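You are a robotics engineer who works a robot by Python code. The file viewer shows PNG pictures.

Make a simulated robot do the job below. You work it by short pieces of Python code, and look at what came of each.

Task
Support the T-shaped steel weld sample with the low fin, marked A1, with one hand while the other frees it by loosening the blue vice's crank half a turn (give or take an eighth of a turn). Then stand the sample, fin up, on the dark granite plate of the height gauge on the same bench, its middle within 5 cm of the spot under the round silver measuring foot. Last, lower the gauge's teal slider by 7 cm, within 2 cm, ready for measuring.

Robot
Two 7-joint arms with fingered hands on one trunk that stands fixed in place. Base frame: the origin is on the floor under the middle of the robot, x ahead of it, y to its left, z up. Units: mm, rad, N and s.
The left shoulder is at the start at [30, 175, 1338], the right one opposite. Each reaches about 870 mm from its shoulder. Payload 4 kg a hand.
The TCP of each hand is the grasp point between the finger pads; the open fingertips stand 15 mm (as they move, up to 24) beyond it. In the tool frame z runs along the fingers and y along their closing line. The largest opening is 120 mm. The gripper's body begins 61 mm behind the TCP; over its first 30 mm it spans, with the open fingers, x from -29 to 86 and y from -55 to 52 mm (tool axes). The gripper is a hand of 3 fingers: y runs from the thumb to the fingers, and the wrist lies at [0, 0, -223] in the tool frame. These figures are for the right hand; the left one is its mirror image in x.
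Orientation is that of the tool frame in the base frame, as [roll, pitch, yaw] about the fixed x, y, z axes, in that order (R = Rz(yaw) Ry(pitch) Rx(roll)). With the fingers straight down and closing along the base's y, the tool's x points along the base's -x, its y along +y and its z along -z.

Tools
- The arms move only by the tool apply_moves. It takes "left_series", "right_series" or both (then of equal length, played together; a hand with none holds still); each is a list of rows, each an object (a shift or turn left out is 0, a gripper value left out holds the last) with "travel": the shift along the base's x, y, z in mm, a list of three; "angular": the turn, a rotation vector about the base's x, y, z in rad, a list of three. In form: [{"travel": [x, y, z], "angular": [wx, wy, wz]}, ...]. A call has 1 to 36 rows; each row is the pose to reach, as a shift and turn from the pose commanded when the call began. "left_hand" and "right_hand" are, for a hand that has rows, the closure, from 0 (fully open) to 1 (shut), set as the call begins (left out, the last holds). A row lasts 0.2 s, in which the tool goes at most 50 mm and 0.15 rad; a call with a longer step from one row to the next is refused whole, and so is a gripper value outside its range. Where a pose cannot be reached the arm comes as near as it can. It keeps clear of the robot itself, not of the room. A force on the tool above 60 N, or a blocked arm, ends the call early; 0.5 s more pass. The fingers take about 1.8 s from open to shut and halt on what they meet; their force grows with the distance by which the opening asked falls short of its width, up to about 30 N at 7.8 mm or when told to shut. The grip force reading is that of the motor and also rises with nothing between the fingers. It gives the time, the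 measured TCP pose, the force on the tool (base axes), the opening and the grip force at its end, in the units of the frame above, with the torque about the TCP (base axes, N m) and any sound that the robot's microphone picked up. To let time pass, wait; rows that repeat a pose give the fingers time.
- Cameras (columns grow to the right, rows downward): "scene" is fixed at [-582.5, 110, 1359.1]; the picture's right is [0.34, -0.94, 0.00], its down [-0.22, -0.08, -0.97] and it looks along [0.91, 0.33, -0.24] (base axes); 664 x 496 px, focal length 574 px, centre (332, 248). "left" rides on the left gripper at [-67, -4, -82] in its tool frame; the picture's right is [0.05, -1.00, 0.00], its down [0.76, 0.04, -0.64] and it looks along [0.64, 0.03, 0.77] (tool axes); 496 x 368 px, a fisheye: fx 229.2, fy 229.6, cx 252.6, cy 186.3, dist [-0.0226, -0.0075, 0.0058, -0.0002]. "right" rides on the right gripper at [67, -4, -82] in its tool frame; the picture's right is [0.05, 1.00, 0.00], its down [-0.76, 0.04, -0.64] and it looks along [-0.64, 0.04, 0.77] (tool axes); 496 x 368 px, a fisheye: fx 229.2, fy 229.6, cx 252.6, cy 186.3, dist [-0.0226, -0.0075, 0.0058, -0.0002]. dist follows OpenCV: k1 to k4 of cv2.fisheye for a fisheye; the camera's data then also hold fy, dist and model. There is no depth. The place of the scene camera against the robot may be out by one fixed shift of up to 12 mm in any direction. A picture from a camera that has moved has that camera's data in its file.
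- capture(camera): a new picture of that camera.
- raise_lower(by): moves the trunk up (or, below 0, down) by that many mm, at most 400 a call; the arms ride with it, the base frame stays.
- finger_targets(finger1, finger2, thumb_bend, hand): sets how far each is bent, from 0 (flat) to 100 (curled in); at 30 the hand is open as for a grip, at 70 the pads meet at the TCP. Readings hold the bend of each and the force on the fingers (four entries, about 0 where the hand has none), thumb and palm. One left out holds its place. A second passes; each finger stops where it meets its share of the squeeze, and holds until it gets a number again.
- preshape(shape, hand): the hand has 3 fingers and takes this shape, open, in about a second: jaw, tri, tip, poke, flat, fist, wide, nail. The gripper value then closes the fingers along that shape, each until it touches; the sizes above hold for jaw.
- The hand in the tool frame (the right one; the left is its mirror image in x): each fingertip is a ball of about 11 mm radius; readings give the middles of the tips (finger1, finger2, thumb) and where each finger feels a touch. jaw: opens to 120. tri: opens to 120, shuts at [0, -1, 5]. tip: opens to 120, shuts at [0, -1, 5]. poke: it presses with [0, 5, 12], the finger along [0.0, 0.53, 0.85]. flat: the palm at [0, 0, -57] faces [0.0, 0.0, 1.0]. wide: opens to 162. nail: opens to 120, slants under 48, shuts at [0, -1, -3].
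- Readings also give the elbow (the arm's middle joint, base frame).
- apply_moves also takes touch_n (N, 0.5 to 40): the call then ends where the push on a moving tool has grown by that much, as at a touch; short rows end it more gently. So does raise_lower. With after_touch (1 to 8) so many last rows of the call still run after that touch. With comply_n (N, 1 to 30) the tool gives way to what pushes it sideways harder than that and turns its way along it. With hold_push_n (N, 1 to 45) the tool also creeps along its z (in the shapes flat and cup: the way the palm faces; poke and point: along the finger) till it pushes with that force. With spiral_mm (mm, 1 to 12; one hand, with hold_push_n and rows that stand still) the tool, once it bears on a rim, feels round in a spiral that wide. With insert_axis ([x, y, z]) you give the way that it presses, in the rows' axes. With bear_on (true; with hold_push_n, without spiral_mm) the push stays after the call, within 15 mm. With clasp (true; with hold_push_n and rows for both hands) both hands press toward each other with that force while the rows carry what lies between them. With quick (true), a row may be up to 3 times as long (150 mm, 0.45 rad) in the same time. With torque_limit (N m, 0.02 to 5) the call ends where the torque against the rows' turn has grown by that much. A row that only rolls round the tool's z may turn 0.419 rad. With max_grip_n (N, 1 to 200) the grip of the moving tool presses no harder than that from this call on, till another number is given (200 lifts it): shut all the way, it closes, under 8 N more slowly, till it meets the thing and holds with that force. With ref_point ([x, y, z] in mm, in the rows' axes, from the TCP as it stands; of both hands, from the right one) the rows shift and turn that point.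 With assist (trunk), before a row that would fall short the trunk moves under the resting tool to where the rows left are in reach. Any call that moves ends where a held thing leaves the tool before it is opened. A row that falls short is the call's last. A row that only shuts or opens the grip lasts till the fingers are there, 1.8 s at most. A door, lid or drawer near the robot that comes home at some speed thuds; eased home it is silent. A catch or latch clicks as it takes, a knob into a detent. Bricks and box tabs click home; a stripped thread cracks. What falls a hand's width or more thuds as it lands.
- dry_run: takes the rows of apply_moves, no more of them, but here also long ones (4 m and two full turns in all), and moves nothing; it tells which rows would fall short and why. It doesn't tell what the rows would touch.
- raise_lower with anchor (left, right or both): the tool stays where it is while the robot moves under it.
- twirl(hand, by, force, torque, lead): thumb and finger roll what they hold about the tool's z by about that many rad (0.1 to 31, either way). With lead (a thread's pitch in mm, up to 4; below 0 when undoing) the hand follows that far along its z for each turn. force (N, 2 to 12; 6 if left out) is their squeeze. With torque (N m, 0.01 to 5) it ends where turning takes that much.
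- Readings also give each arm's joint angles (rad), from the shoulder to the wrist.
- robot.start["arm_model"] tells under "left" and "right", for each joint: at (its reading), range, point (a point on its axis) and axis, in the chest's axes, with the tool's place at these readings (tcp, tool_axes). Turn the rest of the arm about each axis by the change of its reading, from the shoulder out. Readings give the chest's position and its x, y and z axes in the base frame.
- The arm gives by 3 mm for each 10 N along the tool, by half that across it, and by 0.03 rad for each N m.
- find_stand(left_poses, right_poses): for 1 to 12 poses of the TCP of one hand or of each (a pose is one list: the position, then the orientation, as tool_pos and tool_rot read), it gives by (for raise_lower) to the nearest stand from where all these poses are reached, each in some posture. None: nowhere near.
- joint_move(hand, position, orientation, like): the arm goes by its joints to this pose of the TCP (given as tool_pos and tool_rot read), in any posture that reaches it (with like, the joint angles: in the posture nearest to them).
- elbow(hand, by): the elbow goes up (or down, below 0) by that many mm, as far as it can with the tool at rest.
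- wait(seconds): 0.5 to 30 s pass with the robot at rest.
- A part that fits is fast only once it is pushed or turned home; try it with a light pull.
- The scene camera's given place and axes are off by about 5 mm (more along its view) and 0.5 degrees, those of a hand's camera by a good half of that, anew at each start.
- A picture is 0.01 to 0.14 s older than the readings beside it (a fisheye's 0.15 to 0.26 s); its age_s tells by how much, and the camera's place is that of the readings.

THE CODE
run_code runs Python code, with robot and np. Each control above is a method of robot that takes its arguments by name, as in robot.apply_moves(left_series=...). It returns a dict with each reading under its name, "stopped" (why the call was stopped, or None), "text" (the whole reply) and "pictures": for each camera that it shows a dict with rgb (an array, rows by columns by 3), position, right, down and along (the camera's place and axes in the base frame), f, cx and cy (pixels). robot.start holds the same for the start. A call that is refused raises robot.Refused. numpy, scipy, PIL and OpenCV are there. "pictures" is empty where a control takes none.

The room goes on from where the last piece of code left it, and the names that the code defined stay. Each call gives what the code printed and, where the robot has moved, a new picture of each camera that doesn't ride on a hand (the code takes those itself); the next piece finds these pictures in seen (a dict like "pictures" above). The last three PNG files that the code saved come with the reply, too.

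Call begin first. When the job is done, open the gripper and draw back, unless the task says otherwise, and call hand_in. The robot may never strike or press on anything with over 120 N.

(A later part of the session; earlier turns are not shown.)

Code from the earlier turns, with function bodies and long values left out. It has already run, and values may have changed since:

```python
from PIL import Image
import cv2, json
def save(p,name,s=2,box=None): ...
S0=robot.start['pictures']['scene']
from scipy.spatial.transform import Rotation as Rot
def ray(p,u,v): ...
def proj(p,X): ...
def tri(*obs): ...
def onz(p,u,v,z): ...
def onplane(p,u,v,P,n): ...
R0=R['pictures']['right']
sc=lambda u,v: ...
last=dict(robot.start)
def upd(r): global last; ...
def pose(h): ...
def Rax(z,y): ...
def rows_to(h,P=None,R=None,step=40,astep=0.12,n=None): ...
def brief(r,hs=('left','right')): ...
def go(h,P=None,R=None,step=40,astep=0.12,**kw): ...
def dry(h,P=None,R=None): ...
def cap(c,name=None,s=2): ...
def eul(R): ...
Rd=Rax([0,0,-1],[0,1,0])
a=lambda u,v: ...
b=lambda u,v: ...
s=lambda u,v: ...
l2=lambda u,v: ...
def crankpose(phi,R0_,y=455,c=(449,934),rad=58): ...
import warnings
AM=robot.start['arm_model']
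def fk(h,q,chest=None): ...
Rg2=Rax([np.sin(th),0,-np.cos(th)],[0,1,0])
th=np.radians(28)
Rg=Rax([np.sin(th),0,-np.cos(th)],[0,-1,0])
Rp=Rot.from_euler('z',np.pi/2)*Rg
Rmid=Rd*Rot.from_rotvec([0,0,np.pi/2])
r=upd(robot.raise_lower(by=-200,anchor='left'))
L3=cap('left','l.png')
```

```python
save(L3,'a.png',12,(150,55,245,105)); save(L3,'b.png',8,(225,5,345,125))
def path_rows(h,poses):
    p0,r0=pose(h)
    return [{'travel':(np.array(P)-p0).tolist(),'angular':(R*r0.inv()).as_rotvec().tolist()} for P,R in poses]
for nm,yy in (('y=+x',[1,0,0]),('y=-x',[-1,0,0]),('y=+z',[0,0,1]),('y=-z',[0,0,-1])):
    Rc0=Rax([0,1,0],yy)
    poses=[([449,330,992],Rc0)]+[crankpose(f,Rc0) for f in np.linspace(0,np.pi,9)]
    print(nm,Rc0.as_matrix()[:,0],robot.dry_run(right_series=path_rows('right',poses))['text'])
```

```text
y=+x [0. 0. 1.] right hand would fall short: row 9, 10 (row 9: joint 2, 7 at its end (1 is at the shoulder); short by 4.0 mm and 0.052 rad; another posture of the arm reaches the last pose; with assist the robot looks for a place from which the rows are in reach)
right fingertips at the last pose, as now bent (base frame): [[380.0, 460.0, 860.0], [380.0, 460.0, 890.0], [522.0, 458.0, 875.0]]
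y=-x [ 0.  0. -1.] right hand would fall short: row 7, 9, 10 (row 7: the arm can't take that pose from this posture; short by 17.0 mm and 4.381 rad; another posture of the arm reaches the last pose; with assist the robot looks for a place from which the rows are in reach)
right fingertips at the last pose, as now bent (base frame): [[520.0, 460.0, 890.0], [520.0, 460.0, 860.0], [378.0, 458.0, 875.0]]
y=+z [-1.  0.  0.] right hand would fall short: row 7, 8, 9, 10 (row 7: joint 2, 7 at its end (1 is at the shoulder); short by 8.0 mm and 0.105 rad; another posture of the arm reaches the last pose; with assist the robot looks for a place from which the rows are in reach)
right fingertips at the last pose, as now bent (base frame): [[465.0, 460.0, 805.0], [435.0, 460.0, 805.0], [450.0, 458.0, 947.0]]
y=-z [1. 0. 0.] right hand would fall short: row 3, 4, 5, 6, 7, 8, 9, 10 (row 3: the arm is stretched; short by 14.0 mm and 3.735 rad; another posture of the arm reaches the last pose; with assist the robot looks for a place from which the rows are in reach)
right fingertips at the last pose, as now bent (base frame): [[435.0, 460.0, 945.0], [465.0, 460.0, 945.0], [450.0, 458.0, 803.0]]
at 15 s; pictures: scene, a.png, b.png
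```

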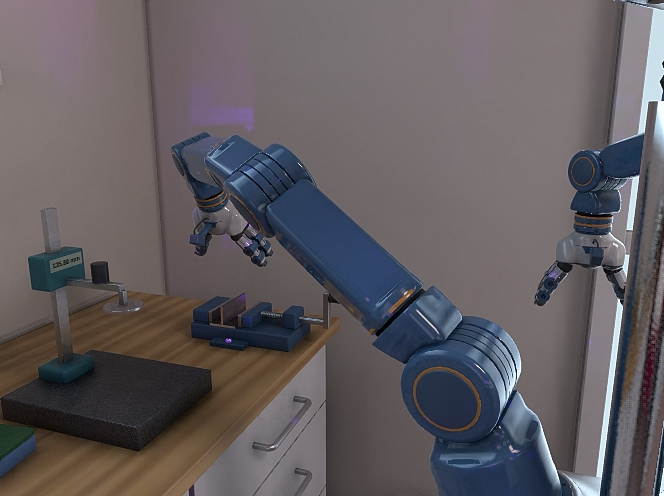

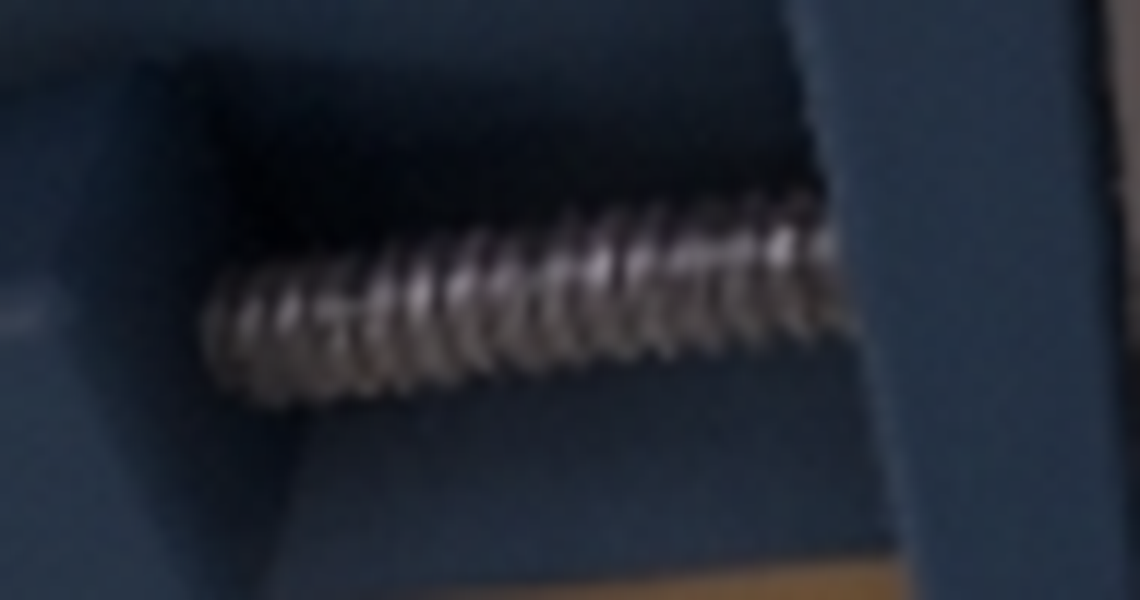

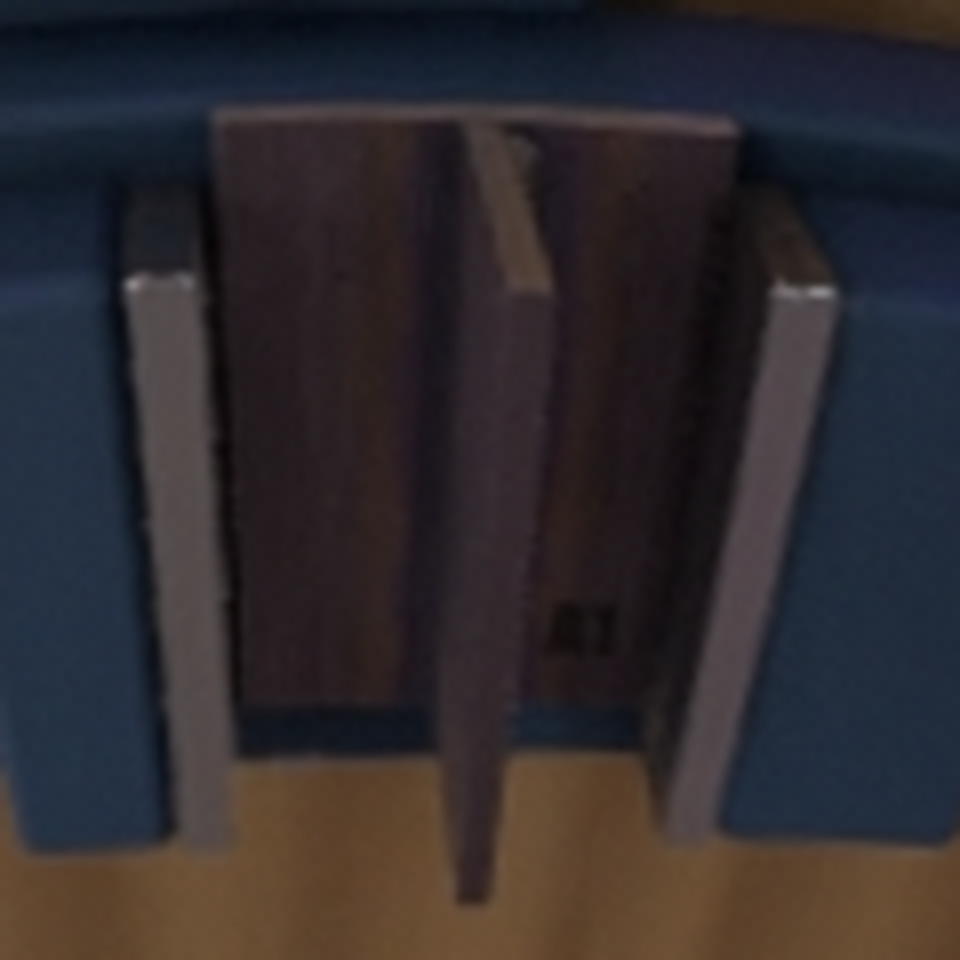

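```python
c=lambda u,v:(L3,225+u/8,5+v/8); l3=lambda u,v:(L3,u/2,v/2); s8=lambda u,v:(S0,185+u/8,280+v/8)
print('fin near top',tri(b(335,697),c(530,292)),tri(a(352,596),b(335,697),c(530,292),s8(292,208)))
print('fin far top',tri(b(262,243),c(473,903)),tri(b(262,243),c(473,903),s8(478,102)))
print('fixed jaw near top',tri(b(200,633),c(805,291)),tri(b(200,633),c(805,291),s8(203,252)))
print('moving jaw near top',tri(b(505,612),c(161,283)),tri(b(505,612),c(161,283),s8(437,285)))
print('flange near +y top',tri(c(738,135),s8(202,346)))
print('flange near -y top',tri(c(217,124),s8(400,375)))
print('knob end',tri(l2(911,255),l3(111,284)),tri(l2(911,255),l3(111,284),s8(1365,160),(R0,866/2,205/2)))
print('shaft at arm',tri(l2(778,203),l3(213,190)),tri(l2(778,203),l3(213,190),s8(1120,338)))
from scipy.optimize import least_squares
def ik(h,P,R,q0,chest=None,w=0.02):
    rg=np.array(AM[h]['range']); mid=rg.mean(1); hw=(rg[:,1]-rg[:,0])/2
    def f(q):
        p,Rm,_=fk(h,q,chest)
        return np.r_[(p-P)/100,(Rot.from_matrix(Rm)*R.inv()).as_rotvec(),w*((q-mid)/hw)**3*0.2,0.002*(q-q0)]
    r=least_squares(f,np.clip(q0,rg[:,0]+1e-3,rg[:,1]-1e-3),bounds=(rg[:,0],rg[:,1]))
    return r.x,np.linalg.norm(r.fun[:6])
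for cz in (1058,1020):
  for ang in (0,45,90):
    Rc0=Rot.from_rotvec([0,np.radians(ang),0])*Rax([0,1,0],[1,0,0])
    q=np.array(last['right_joint angles'])
    q,e=ik('right',np.array([449,200,992]),Rot.from_rotvec((Rc0*Rd.inv()).as_rotvec()/2)*Rd,q,[0,0,cz])
    print(cz,ang)
    for f in np.linspace(0,np.pi,5):
        P,R_=crankpose(f,Rc0); q,e=ik('right',P,R_,q,[0,0,cz]); print('  ',q,round(e,3))
```

```text
fin near top (array([390.487, 710.281, 961.44 ]), [1.5, 1.5]) (array([392.017, 708.237, 962.036]), [1.2, 0.9, 3.8, 5.5])
fin far top (array([490.6  , 709.809, 961.162]), [1.8, 1.8]) (array([492.357, 707.748, 959.932]), [2.0, 4.0, 5.0])
fixed jaw near top (array([399.249, 744.578, 943.499]), [1.3, 1.3]) (array([401.012, 741.677, 943.513]), [1.8, 4.5, 6.0])
moving jaw near top (array([399.384, 673.28 , 943.53 ]), [1.9, 1.9]) (array([400.914, 671.13 , 942.493]), [2.0, 4.0, 4.8])
flange near +y top (array([394.699, 738.723, 918.262]), [5.2, 5.2])
flange near -y top (array([395.271, 678.886, 916.902]), [4.1, 4.1])
knob end (array([449.341, 422.974, 987.837]), [2.2, 2.2]) (array([448.447, 429.536, 990.986]), [4.2, 2.8, 2.7, 2.3])
shaft at arm (array([448.721, 494.465, 929.734]), [3.0, 3.0]) (array([448.606, 496.043, 932.078]), [3.0, 3.5, 1.1])
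1058 0
   [-0.299  1.607  0.876  1.062  1.041  0.379 -0.836] 0.0
   [-0.162  1.771  1.153  1.244  0.738  0.144 -1.633] 0.0
   [-0.099  1.936  1.255  1.267  0.188  0.094 -2.07 ] 0.0
   [-0.093  2.059  1.335  1.124 -0.178  0.209 -2.63 ] 0.0
   [-0.148  2.059  1.419  0.961 -0.606  0.305 -3.002] 0.107
1058 45
   [-0.357  1.547  0.726  1.062  1.268  0.461 -0.14 ] 0.0
   [-0.351  1.52   0.697  1.244  1.613  0.463 -1.284] 0.0
   [-0.45   1.517  0.487  1.267  1.837  0.641 -2.162] 0.0
   [-0.621  1.573  0.152  1.124  1.971  0.869 -2.779] 0.0
   [-1.019  1.867 -0.889  0.855  2.724  1.24  -3.002] 0.0
1058 90
   [-0.378  1.53   0.678  1.062  1.33   0.489  0.628] 0.0
   [-0.377  1.5    0.646  1.244  1.656  0.498 -0.493] 0.0
   [-0.435  1.526  0.512  1.267  1.82   0.623 -1.385] 0.0
   [-0.501  1.604  0.358  1.124  1.809  0.742 -2.052] 0.0
   [-0.553  1.704  0.216  0.854  1.728  0.82  -2.586] 0.0
1020 0
   [-0.303  1.55   0.917  1.085  0.956  0.335 -0.722] 0.0
   [-0.176  1.709  1.184  1.272  0.567  0.104 -1.409] 0.0
   [-0.118  1.856  1.26   1.311  0.034  0.055 -1.837] 0.0
   [-0.097  1.999  1.356  1.191 -0.426  0.167 -2.33 ] 0.0
   [-0.148  2.059  1.5    0.982 -0.642  0.336 -3.002] 0.037
1020 45
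   [-0.362  1.485  0.76   1.085  1.217  0.419 -0.057] 0.0
   [-0.32   1.487  0.803  1.272  1.542  0.364 -1.24 ] 0.0
   [-0.421  1.459  0.57   1.311  1.818  0.56  -2.161] 0.0
   [-0.614  1.484  0.193  1.191  1.958  0.823 -2.773] 0.0
   [-0.213  1.876  1.109  0.95   0.501  0.361 -3.002] 0.0
1020 90
   [-0.38   1.468  0.714  1.085  1.279  0.445  0.707] 0.0
   [-0.358  1.451  0.724  1.272  1.613  0.42  -0.454] 0.0
   [-0.415  1.462  0.58   1.311  1.812  0.553 -1.379] 0.0
   [-0.483  1.525  0.416  1.191  1.798  0.682 -2.053] 0.0
   [-0.543  1.607  0.262  0.95   1.714  0.775 -2.593] 0.0
at 15 s; pictures: none, as the robot has not moved
```

```python
Rc_a=Rax([0,1,0],[1,0,0]); Rc0=Rax([0,1,0],[0,0,-1])
go('right',[449,240,1000],Rc_a); print(last['right_joint angles'])
go('right',[449,330,990],Rc0); print(last['right_joint angles'])
poses=[crankpose(f,Rc0) for f in np.linspace(0,np.pi*1.1,12)]
print(robot.dry_run(right_series=path_rows('right',poses))['text'])
R1=cap('right','r.png')
```

```text
t 19.2 stopped: None
right pos [452.1, 240.6, 997.1] rot [-0.894, -1.565, -0.68] F [-0.9, -0.8, 0.9] T [0.01, -0.01, 0.01] open 120.2 ff 0.0 elb [348.8, -255.5, 1106.5]
right joints allow a turn about the tool's z of: [4.189, -3.84]
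[0.264, 1.285, 0.871, 1.747, 1.154, 0.44, -1.066]
t 22.4 stopped: None
right pos [446.8, 328.1, 991.6] rot [-1.567, 0.0, 0.006] F [0.1, -0.7, 0.9] T [-0.02, -0.01, -0.02] open 120.2 ff 0.1 elb [357.7, -156.2, 1120.6]
right joints allow a turn about the tool's z of: [2.618, -5.411]
[-0.045, 1.325, 0.709, 1.546, 1.433, 0.522, 0.379]
right hand would fall short: row 11, 12 (row 11: joint 7 at its end (1 is at the shoulder); short by 2.0 mm and 0.663 rad; another posture of the arm reaches the last pose; with assist the robot looks for a place from which the rows are in reach)
right fingertips at the last pose, as now bent (base frame): [[431.0, 461.0, 941.0], [460.0, 461.0, 950.0], [490.0, 460.0, 811.0]]
at 22 s; pictures: scene, r.png
```

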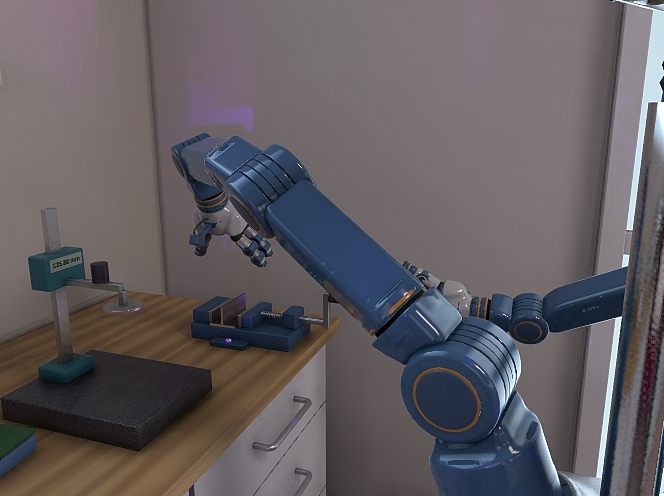

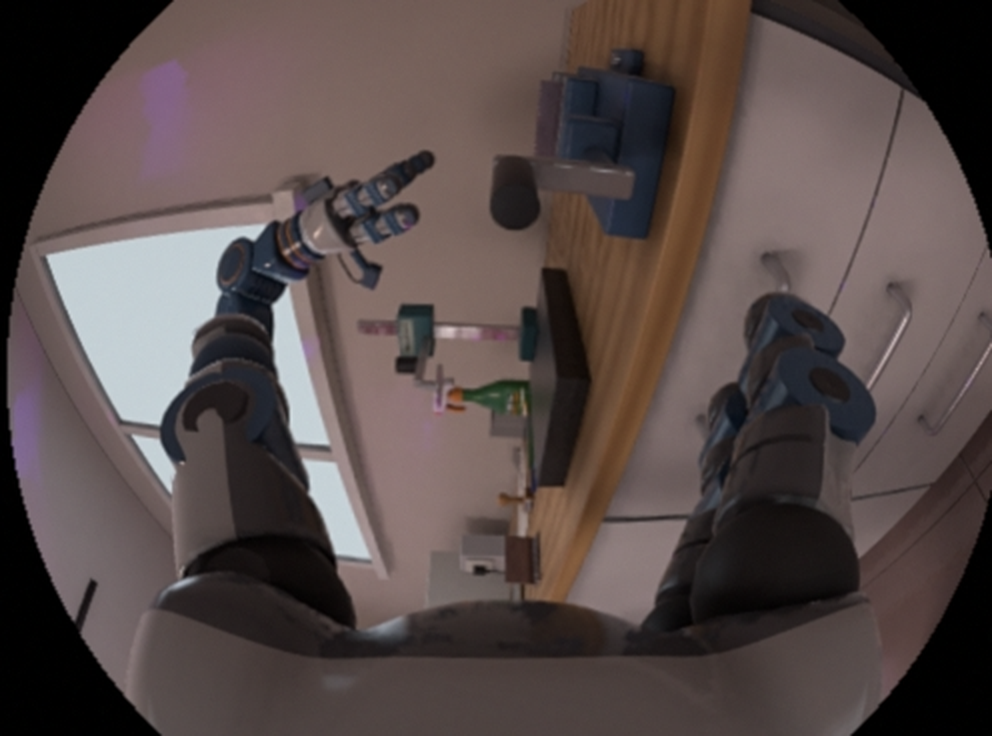

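```python
Rang=lambda d:Rot.from_rotvec([0,np.radians(d),0])*Rax([0,1,0],[1,0,0])
go('right',[449,380,990],Rang(90)); R2=cap('right'); save(R2,'a.png',6,(200,20,380,160))
go('right',[449,380,990],Rang(180)); R3=cap('right'); save(R3,'b.png',2)
print(last['right_joint angles'])
save(R1,'c.png',6,(200,10,380,150))
```

```text
t 23.3 stopped: None
right pos [449.0, 382.2, 989.9] rot [-1.575, -0.003, -0.003] F [-0.1, -0.5, -0.3] T [0.01, -0.05, 0.03] open 120.2 ff 0.2 elb [352.2, -107.4, 1110.8]
right joints allow a turn about the tool's z of: [2.443, -5.411]
t 26.6 stopped: None
right pos [449.8, 378.9, 989.4] rot [0.509, 1.57, 2.077] F [-1.7, -0.7, -0.3] T [-0.01, -0.03, 0.01] open 120.2 ff 0.1 elb [351.7, -103.8, 1123.2]
right joints allow a turn about the tool's z of: [0.873, -6.283]
[-0.204, 1.374, 0.641, 1.386, 1.504, 0.543, 1.981]
at 27 s; pictures: scene, a.png, b.png, c.png
```

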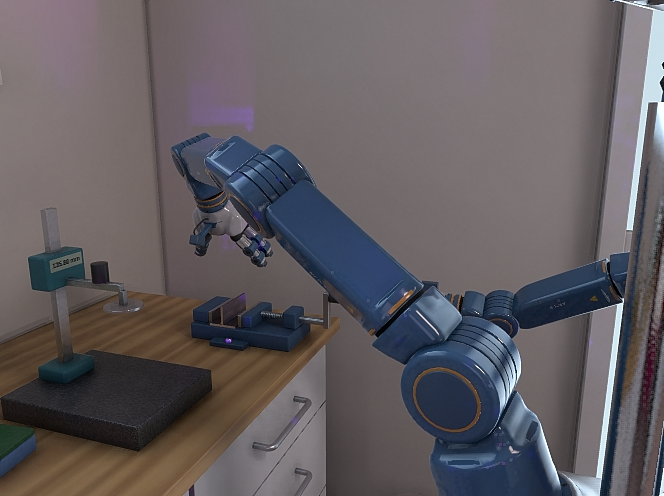

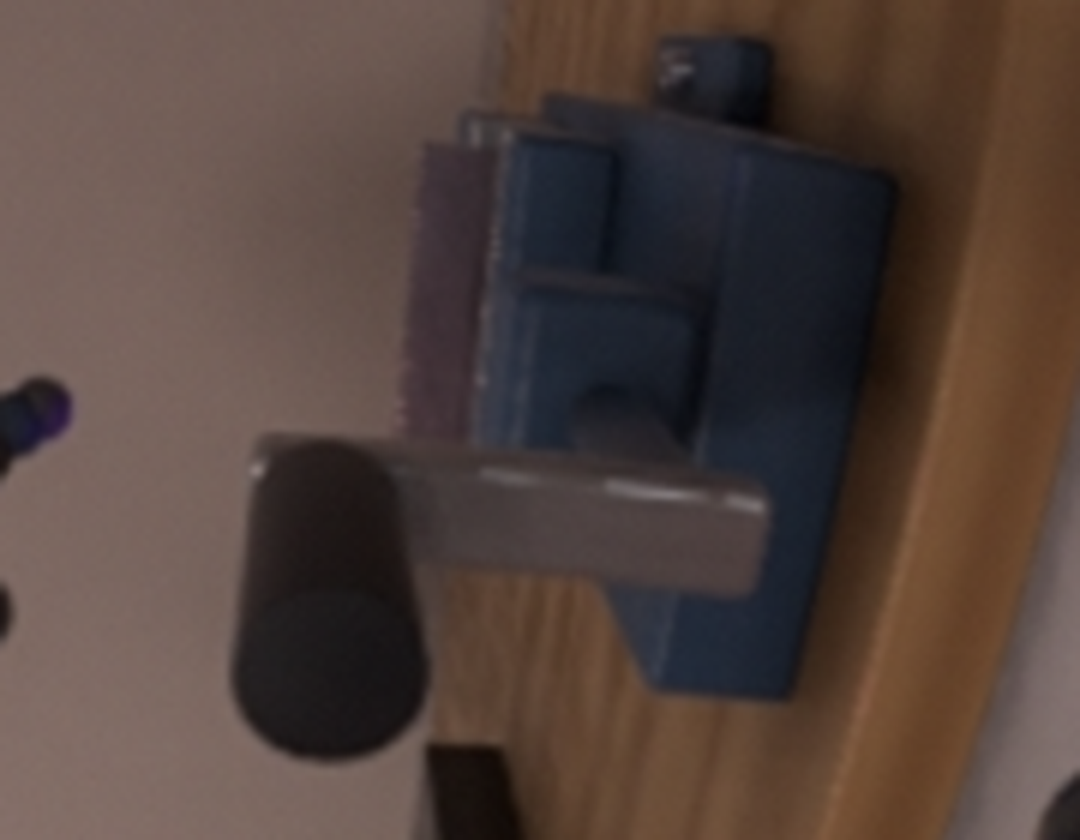

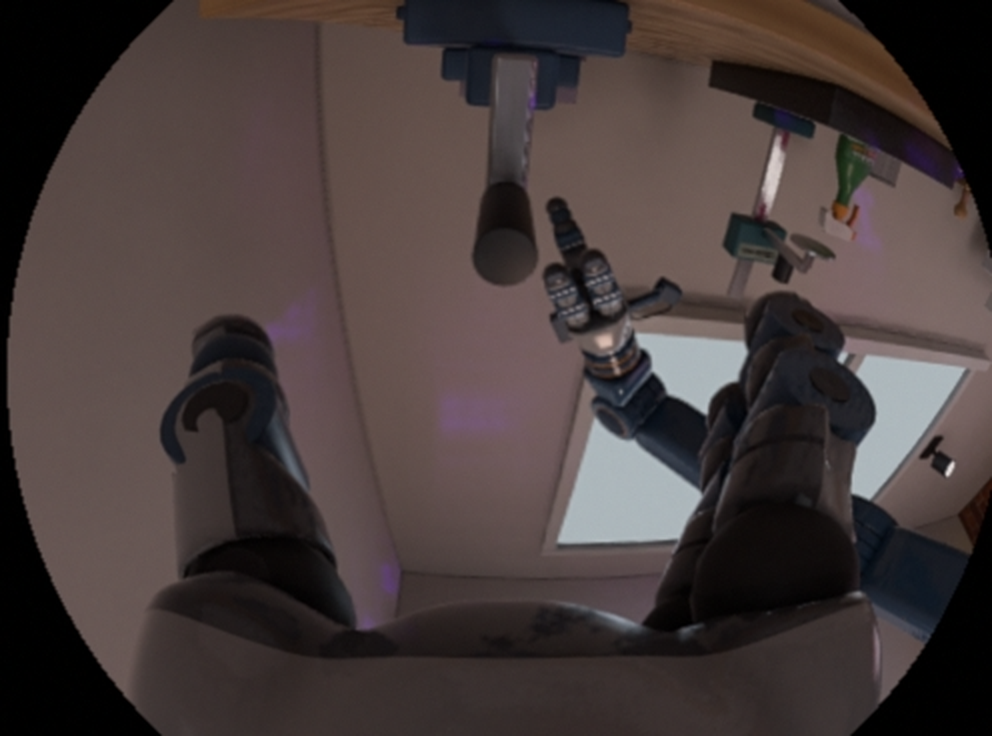

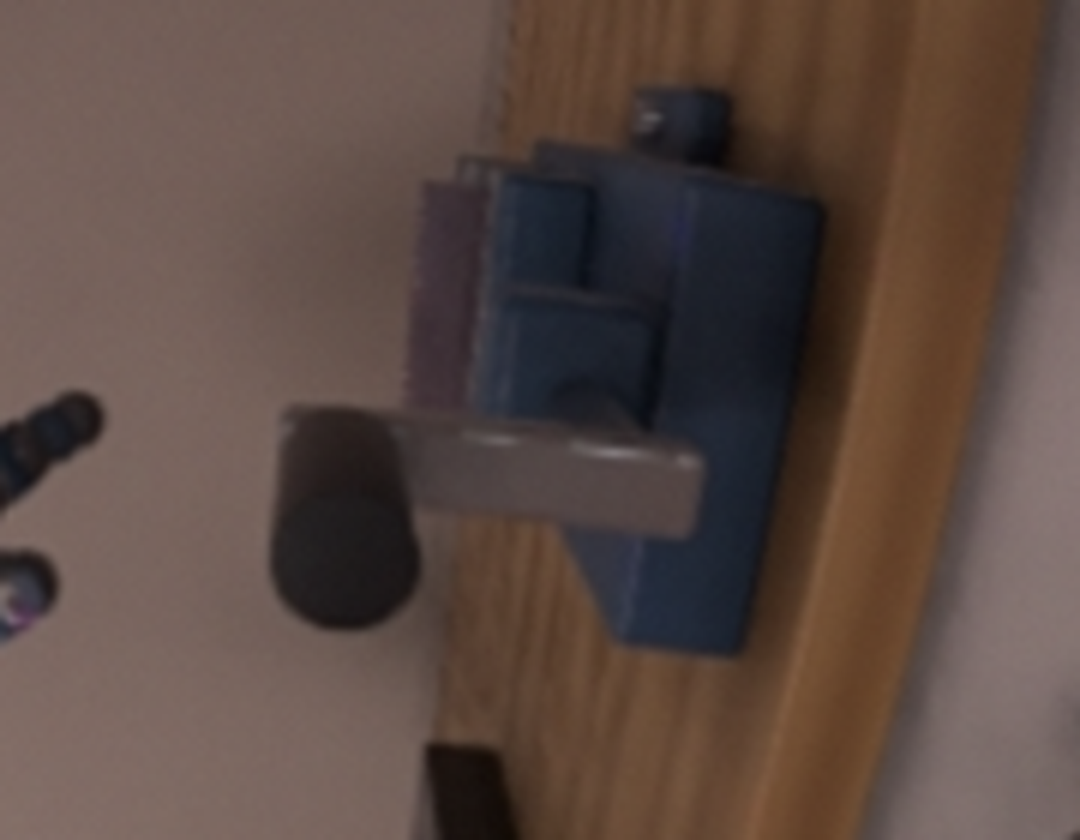

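```python
r1=lambda u,v:(R1,200+u/6,10+v/6); r2=lambda u,v:(R2,200+u/6,20+v/6); r3=lambda u,v:(R3,u/2,v/2)
print('knob end centre',tri(r1(345,560),r2(331,676),r3(504.5,256)))
print('knob end r2,r3',tri(r2(331,676),r3(504.5,256)))
print('arm bottom centre front',tri(r1(700,497),r2(763,547),r3(516,55)))
for yy in (484,488):
    print('knob root',yy,onplane(*r2(326,505),[0,yy,0],[0,1,0]),onplane(*r3(507,205),[0,yy,0],[0,1,0]))
    print('arm top',onplane(*r2(255,490),[0,yy,0],[0,1,0]),'arm bot',onplane(*r2(763,547),[0,yy,0],[0,1,0]))
for yy in (545,549):
    print('shaft at block',onplane(*r2(615,425),[0,yy,0],[0,1,0]),onplane(*r1(590,415),[0,yy,0],[0,1,0]))
print('knob dia',onplane(*r2(234,672),[0,430,0],[0,1,0]),onplane(*r2(429,672),[0,430,0],[0,1,0]))
print('fin far top',onplane(*r2(427,143),[0,706,0],[0,1,0]),onplane(*r1(423,181),[0,706,0],[0,1,0]))
print('fin near top',onplane(*r3(576,103),[0,706,0],[0,1,0]))
print('bench edge',tri((S0,*sc(1018,413)),r3(201,17)))
```

```text
knob end centre (array([450.524, 433.272, 987.808]), [1.2, 0.4, 1.5])
knob end r2,r3 (array([451.064, 432.971, 987.336]), [0.9, 0.9])
arm bottom centre front (array([450.249, 487.702, 922.57 ]), [1.4, 0.4, 1.0])
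knob root 484 [452.068 484.    988.014] [450.995 484.    986.658]
arm top [453.819 484.    997.992] arm bot [451.977 484.    923.929]
knob root 488 [450.671 488.    987.886] [450.926 488.    988.05 ]
arm top [452.461 488.    998.081] arm bot [450.579 488.    922.41 ]
shaft at block [451.511 545.    934.144] [449.289 545.    933.613]
shaft at block [450.453 549.    933.169] [448.407 549.    932.779]
knob dia [451.711 430.    998.225] [452.91  430.    977.779]
fin far top [490.763 706.    959.587] [489.425 706.    962.107]
fin near top [393.62  706.    961.381]
bench edge (array([615.919, 522.929, 880.135]), [0.1, 0.1])
at 27 s; pictures: none, as the robot has not moved
```

```python
r=upd(robot.apply_moves(left_series=[{'travel':[0,0,0]}],left_hand=0.84)); brief(r,('left',)); print(r['left_fingertips'],r['left_bend'])
go('left',[425,708,1000],Rg,step=20)
print(last['left_joint angles'],last['left_fingertips'])
L4=cap('left','l.png'); R4=cap('right'); save(R4,'r.png',6,(210,10,370,200))
S=robot.capture(camera='scene')['pictures']['scene']; save(S,'s.png',6,(170,230,340,360))
```

```text
t 29.3 stopped: None
left pos [390.0, 679.7, 1078.5] rot [3.137, -0.488, 0.001] F [0.3, -0.2, 0.7] T [0.0, 0.0, -0.04] open 20.1 ff 0.1 elb [90.4, 438.0, 1252.1]
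left joints allow a turn about the tool's z of: [0.698, -5.76]
[[-14.5, 17.1, 2.5], [15.2, 16.9, 3.0], [0.6, -17.3, 0.4]] [72.0, 72.0, 64.0]
t 30.8 stopped: None
left pos [424.5, 708.9, 999.7] rot [-3.137, -0.484, -0.003] F [-0.9, 0.2, 0.2] T [0.0, 0.02, -0.01] open 19.5 ff 0.1 elb [123.1, 465.7, 1190.3]
left joints allow a turn about the tool's z of: [0.524, -5.76]
[1.262, 0.742, 0.686, 0.754, -0.316, 1.176, -2.48] [[-14.9, 19.9, 5.7], [15.3, 20.0, 5.3], [-0.8, -22.4, 3.2]]
at 31 s; pictures: scene, l.png, r.png, s.png
```

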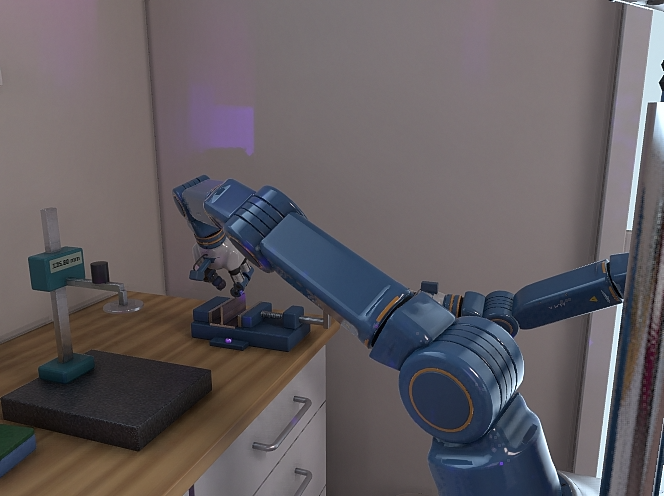

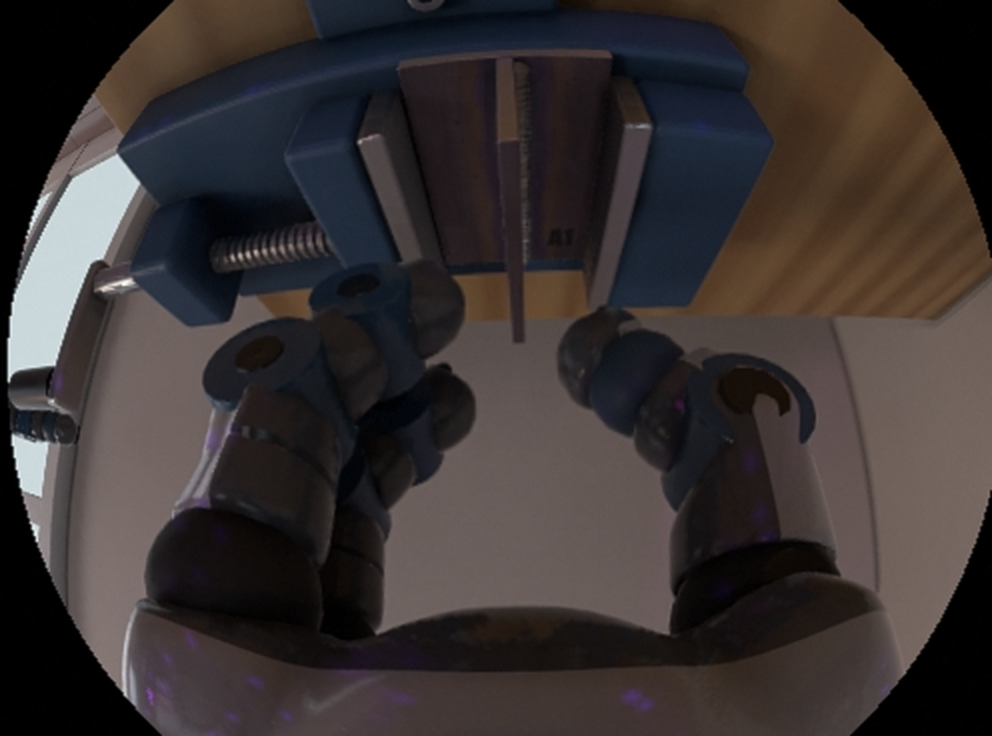

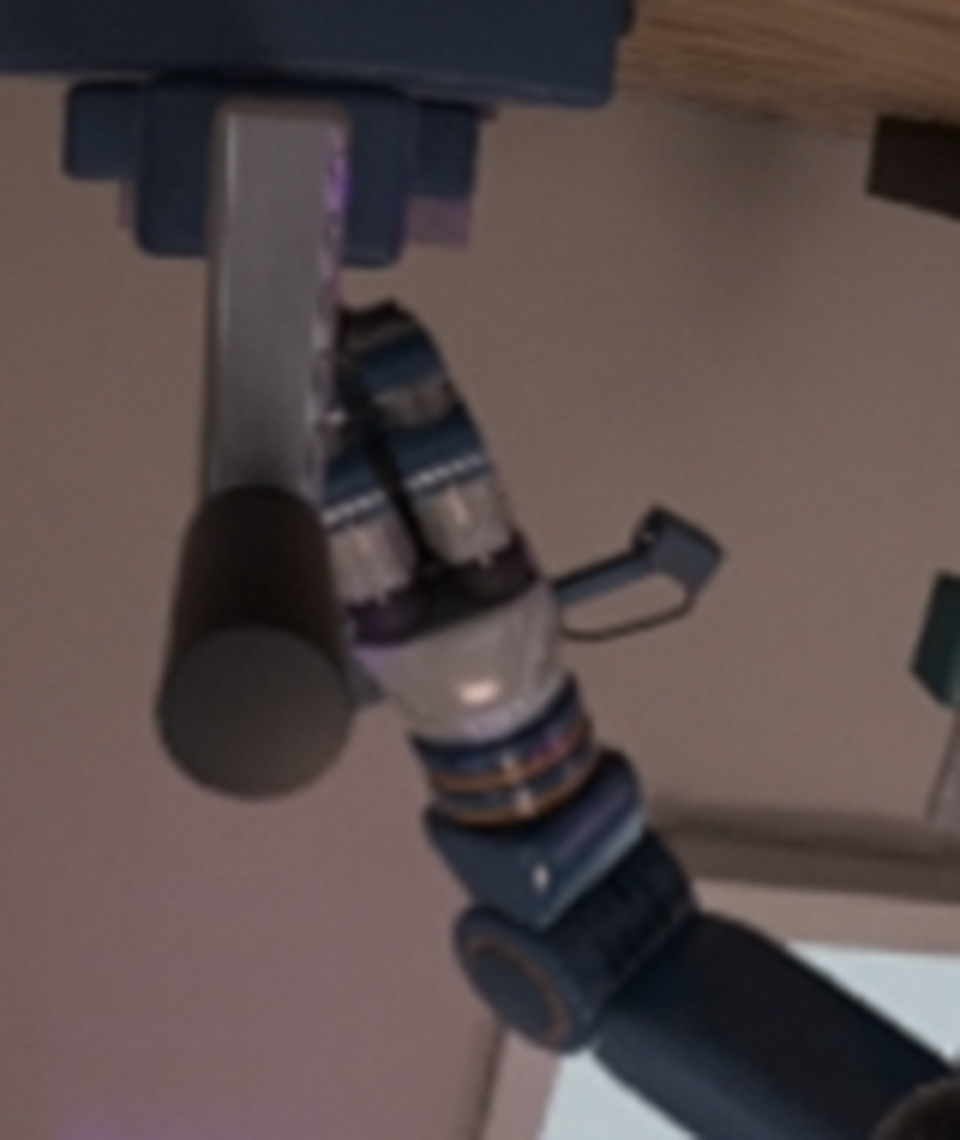

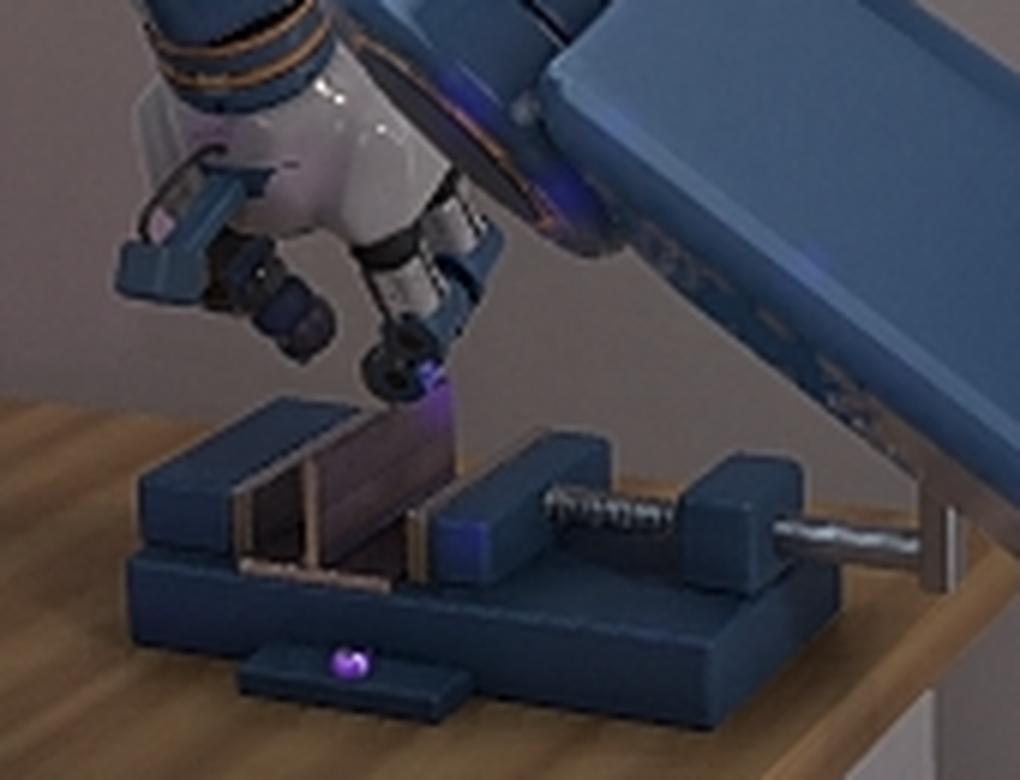

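```python
p0,r0=pose('left')
im=cv2.resize(L4['rgb'],None,fx=4,fy=4,interpolation=cv2.INTER_CUBIC).copy()
im=np.clip(im.astype(float)*1.8,0,255).astype(np.uint8)
for tp in last['left_fingertips']:
    X=p0+r0.apply(tp); d=X-L4['position']; D=np.linalg.norm(d); d/=D
    e1=np.cross(d,[0,1,0]); e1/=np.linalg.norm(e1); e2=np.cross(d,e1)
    rr=11/np.sqrt(1-(11/D)**2)
    for t_ in np.linspace(0,2*np.pi,60):
        u=proj(L4,X+rr*(np.cos(t_)*e1+np.sin(t_)*e2))*4; cv2.circle(im,(int(u[0]),int(u[1])),1,(0,255,0),-1)
    print(X)
Image.fromarray(im[60:1000,560:1500]).save('a.png')
l4=lambda u,v:(L4,u/2,v/2)
print('near',tri(l4(508,141),c(530,292)),'far',tri(l4(518,341),c(473,903)))
print('near',onz(*l4(508,141),961),'far',onz(*l4(518,341),961))
print('jaw inner',onz(*l4(381,136),943),onz(*l4(624,125),943))
print('flange',onz(*l4(400,69),920),onz(*l4(611,58),920))
```

```text
[413.947 689.058 987.641]
[ 440.492  688.876 1002.047]
[425.3   731.312 996.586]
near (array([385.217, 709.995, 969.902]), [0.4, 0.4]) far (array([485.581, 710.095, 965.26 ]), [0.8, 0.8])
near [391.968 709.711 961.   ] far [493.409 709.326 961.   ]
jaw inner [400.094 675.938 943.   ] [400.866 740.743 943.   ]
flange [391.954 679.733 920.   ] [391.802 740.689 920.   ]
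at 31 s; pictures: a.png
```

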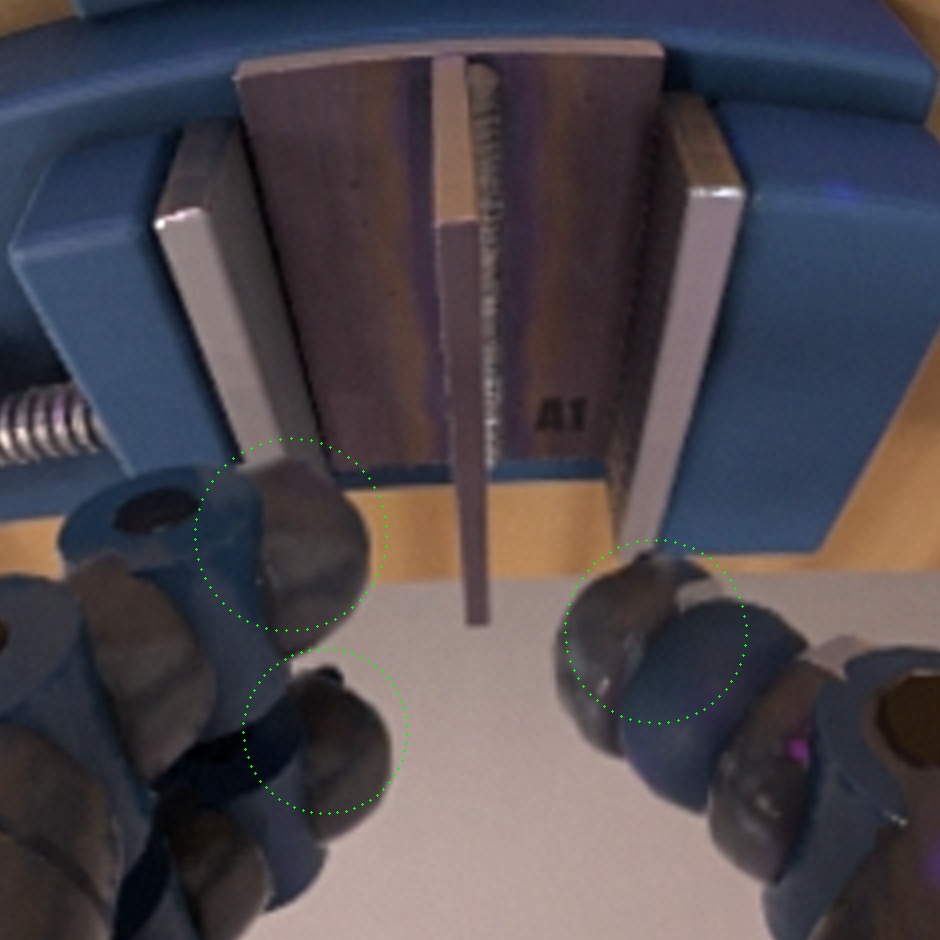

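```python
th=np.radians(24)
Rg=Rax([np.sin(th),0,-np.cos(th)],[0,-1,0])
r=upd(robot.apply_moves(left_series=[{'travel':[0,0,0]}]*3,left_hand=0.88)); print(r['left_opening'],r['left_fingertips'])
go('left',[438,709,982],Rg,step=10,touch_n=4)
print(last['left_joint angles'],last['left_fingertips'])
L5=cap('left'); save(L5,'l.png',4,(130,0,380,240))
```

```text
13.6 [[-14.3, 18.2, 4.7], [14.9, 17.1, 5.3], [0.5, -18.6, 2.3]]
t 33.3 stopped: None
left pos [439.5, 708.3, 981.5] rot [-3.141, -0.424, -0.001] F [0.7, 0.4, 1.0] T [0.0, 0.0, -0.01] open 14.5 ff 0.0 elb [154.6, 466.4, 1169.5]
left joints allow a turn about the tool's z of: [0.524, -5.585]
[1.161, 0.826, 0.632, 0.614, -0.375, 1.25, -2.459] [[-14.3, 18.2, 4.7], [14.5, 17.6, 5.5], [0.5, -18.6, 2.3]]
at 33 s; pictures: scene, l.png
```

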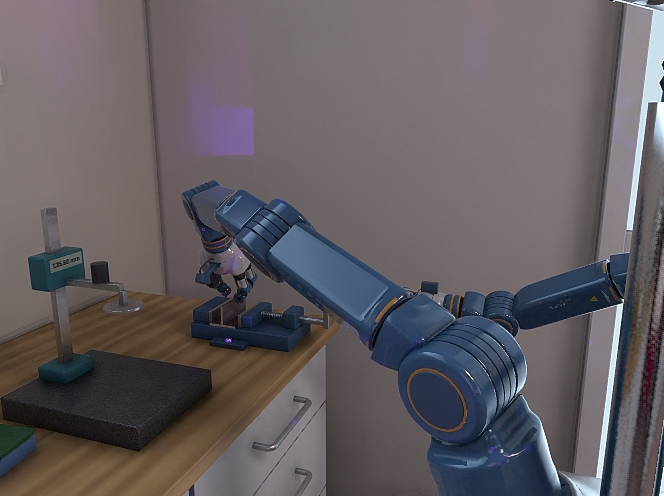

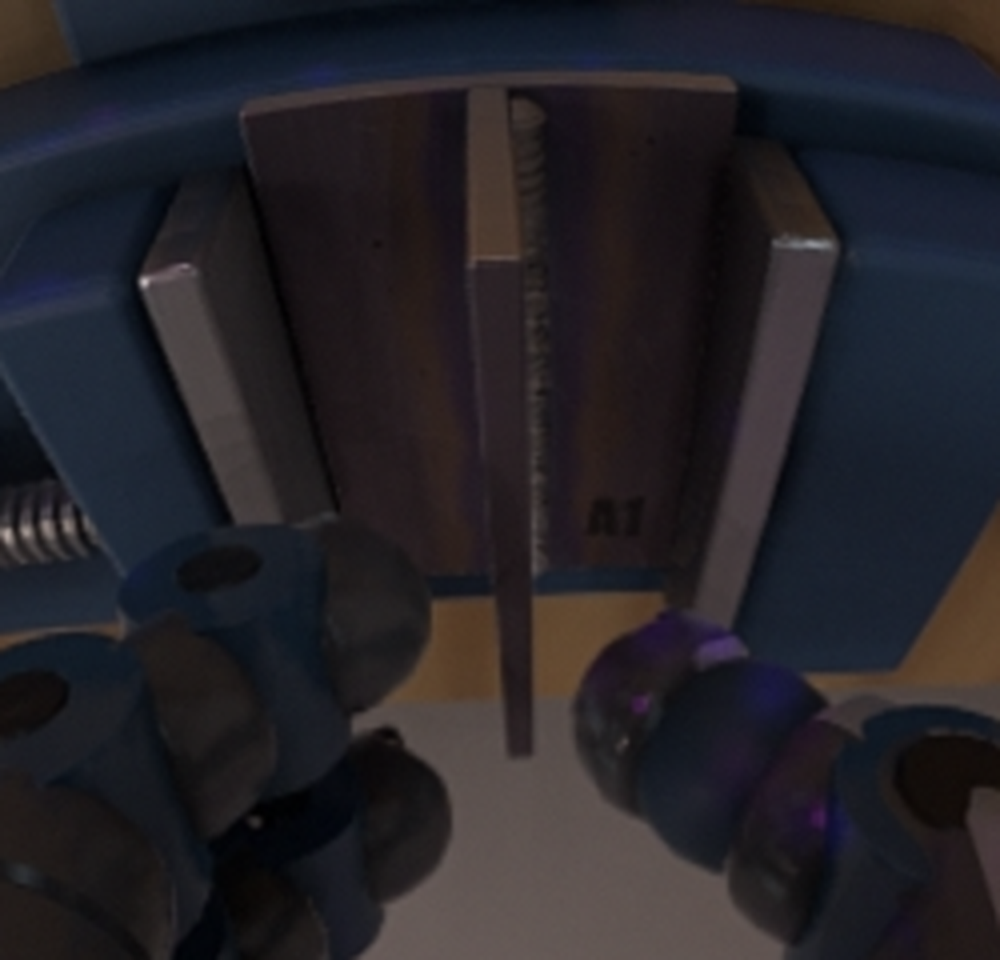

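```python
def rel(h,d,w=(0,0,0),n=None,step=10,hold=0,**kw):
    d=np.array(d,float); w=np.array(w,float)
    if n is None: n=int(max(1,np.ceil(np.linalg.norm(d)/step),np.ceil(np.linalg.norm(w)/0.1)))
    rows=[{'travel':(d*(i+1)/n).tolist(),'angular':(w*(i+1)/n).tolist()} for i in range(n)]
    rows+=rows[-1:]*hold
    r=upd(robot.apply_moves(**{h+'_series':rows},**kw)); brief(r,(h,)); return r
r=rel('left',[1,0.7,-29],step=3,touch_n=4)
print(r['left_finger forces'],r['left_fingertips'])
L6=cap('left'); save(L6,'l.png',4,(130,0,380,240))
S=cap('scene'); save(S,'s.png',8,(180,250,300,350))
```

```text
t 36.1 stopped: stopped in row 10 (left hand): the force on the tool changed by as much as was asked; the commanded pose now lies on the row's line, as far along as the tool got
left pos [440.3, 708.3, 957.3] rot [-3.141, -0.424, -0.001] F [1.0, -0.3, 1.6] T [-0.04, 0.04, -0.01] open 14.8 ff 0.1 elb [153.5, 467.9, 1161.6]
left joints allow a turn about the tool's z of: [0.524, -5.76]
stopped in row 10 (left hand): the force on the tool changed by as much as was asked; the commanded pose now lies on the row's line, as far along as the tool got
[1.8, 0.0, 0.1, 0.0, 0.0, 0.0] [[-14.7, 16.8, 3.2], [14.5, 17.6, 5.5], [0.5, -18.6, 2.3]]
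at 36 s; pictures: scene, l.png, s.png
```

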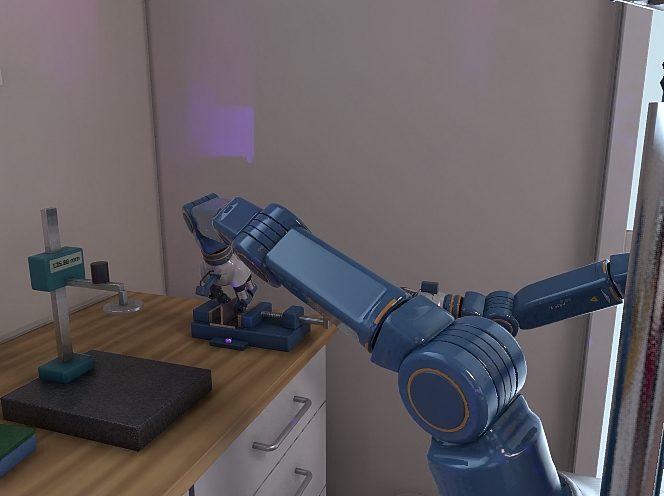

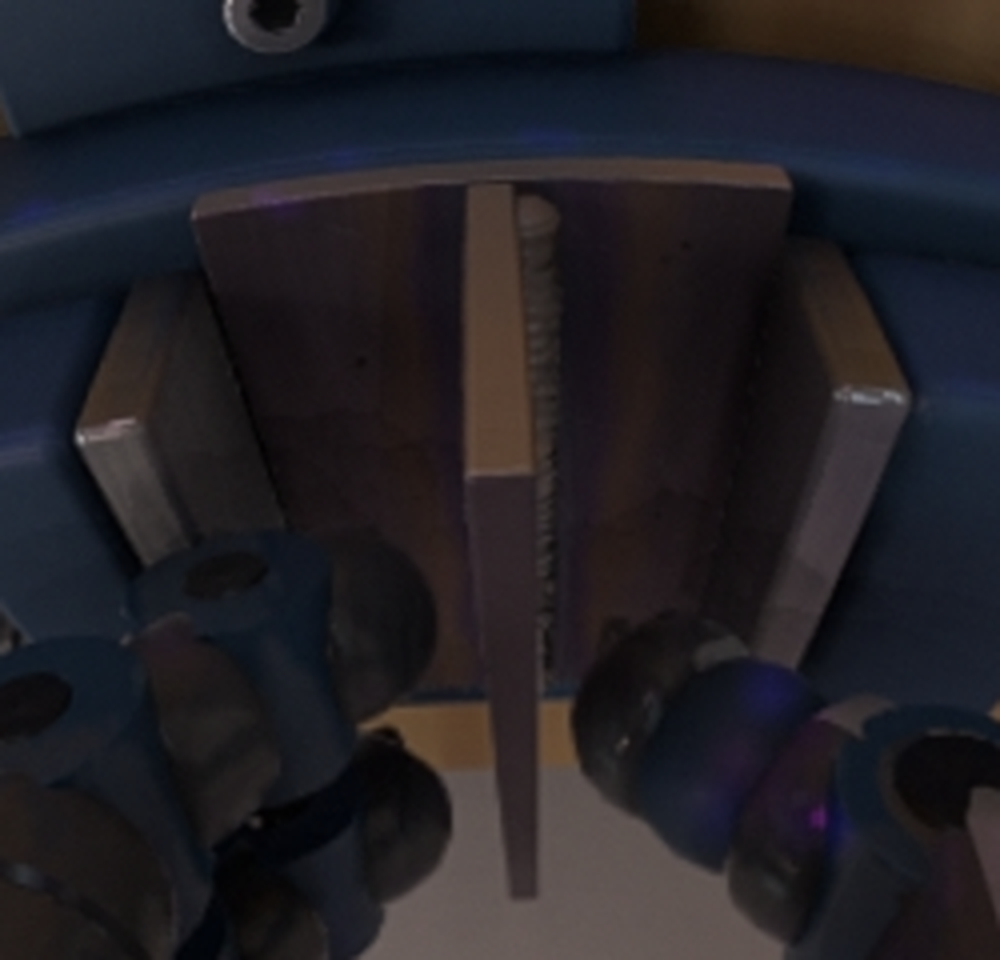

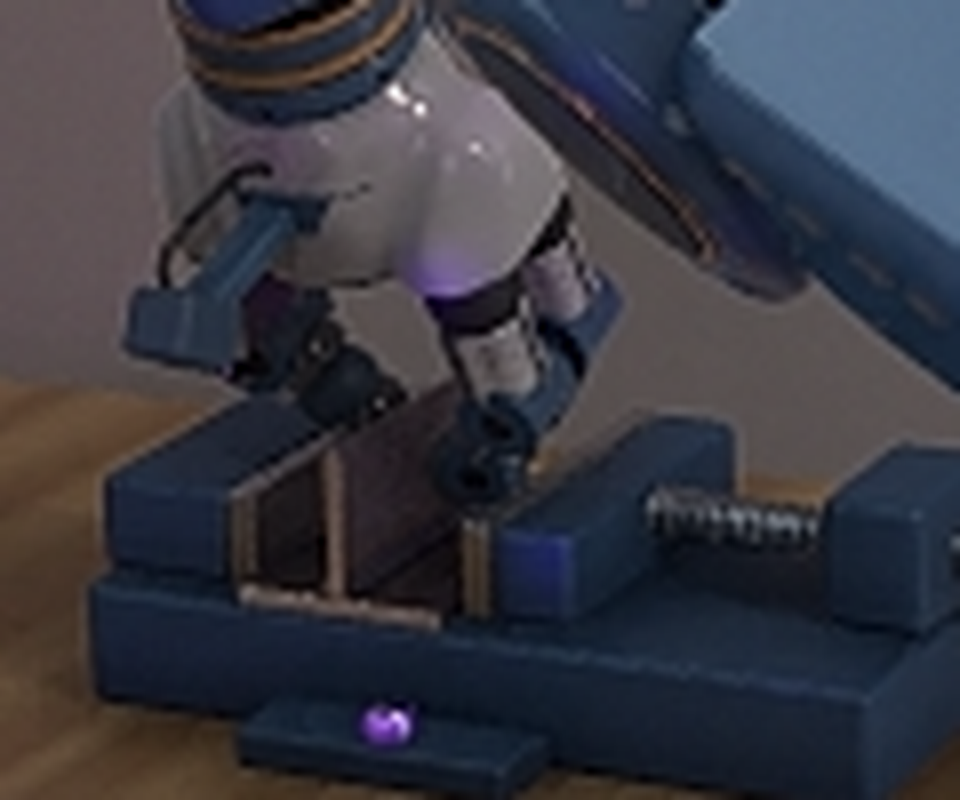

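```python
q4=lambda P,u,v:(P,130+u/4,v/4)
print('near',tri(q4(L5,496,260),q4(L6,500,474),l4(508,141)),'far',tri(q4(L5,520,756),q4(L6,524,898),l4(518,341),b(262,243)))
r=rel('left',[0,1.2,1],n=1,hold=3,left_hand=0.925); print(r['left_finger forces'],r['left_fingertips'])
r=rel('left',[0,0,-6],step=1,touch_n=3)
print(r['left_finger forces'],r['left_fingertips'])
L7=cap('left'); save(L7,'l.png',4,(130,0,380,240))
```

```text
near (array([387.646, 710.604, 965.959]), [0.3, 1.0, 0.9]) far (array([490.811, 709.614, 962.278]), [0.4, 1.7, 0.3, 1.9])
t 37.7 stopped: stopped in row 4 (left hand): the held thing left the tool; the commanded pose is now the measured one
left pos [439.4, 709.3, 957.8] rot [-3.139, -0.426, -0.001] F [-0.7, 0.1, -0.8] T [0.01, 0.0, 0.0] open 8.5 ff 0.1 elb [154.5, 470.1, 1162.0]
left joints allow a turn about the tool's z of: [0.524, -5.76]
stopped in row 4 (left hand): the held thing left the tool; the commanded pose is now the measured one
[0.0, 0.1, 0.0, 0.0, 0.0, 0.0] [[-16.0, 15.9, 4.6], [14.9, 16.9, 4.9], [0.1, -15.9, 4.1]]
t 39.6 stopped: stopped in row 6 (left hand): the force on the tool changed by as much as was asked; the commanded pose now lies on the row's line, as far along as the tool got
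left pos [439.5, 708.9, 952.6] rot [-3.141, -0.424, -0.001] F [-0.3, 1.9, 0.2] T [-0.02, 0.01, -0.02] open 8.7 ff 0.0 elb [149.1, 468.6, 1159.1]
left joints allow a turn about the tool's z of: [0.524, -5.76]
stopped in row 6 (left hand): the force on the tool changed by as much as was asked; the commanded pose now lies on the row's line, as far along as the tool got
[1.8, 0.0, 0.1, 0.0, 0.1, 0.1] [[-15.7, 13.4, 3.1], [14.9, 16.9, 4.9], [0.1, -15.9, 4.1]]
at 40 s; pictures: scene, l.png
```

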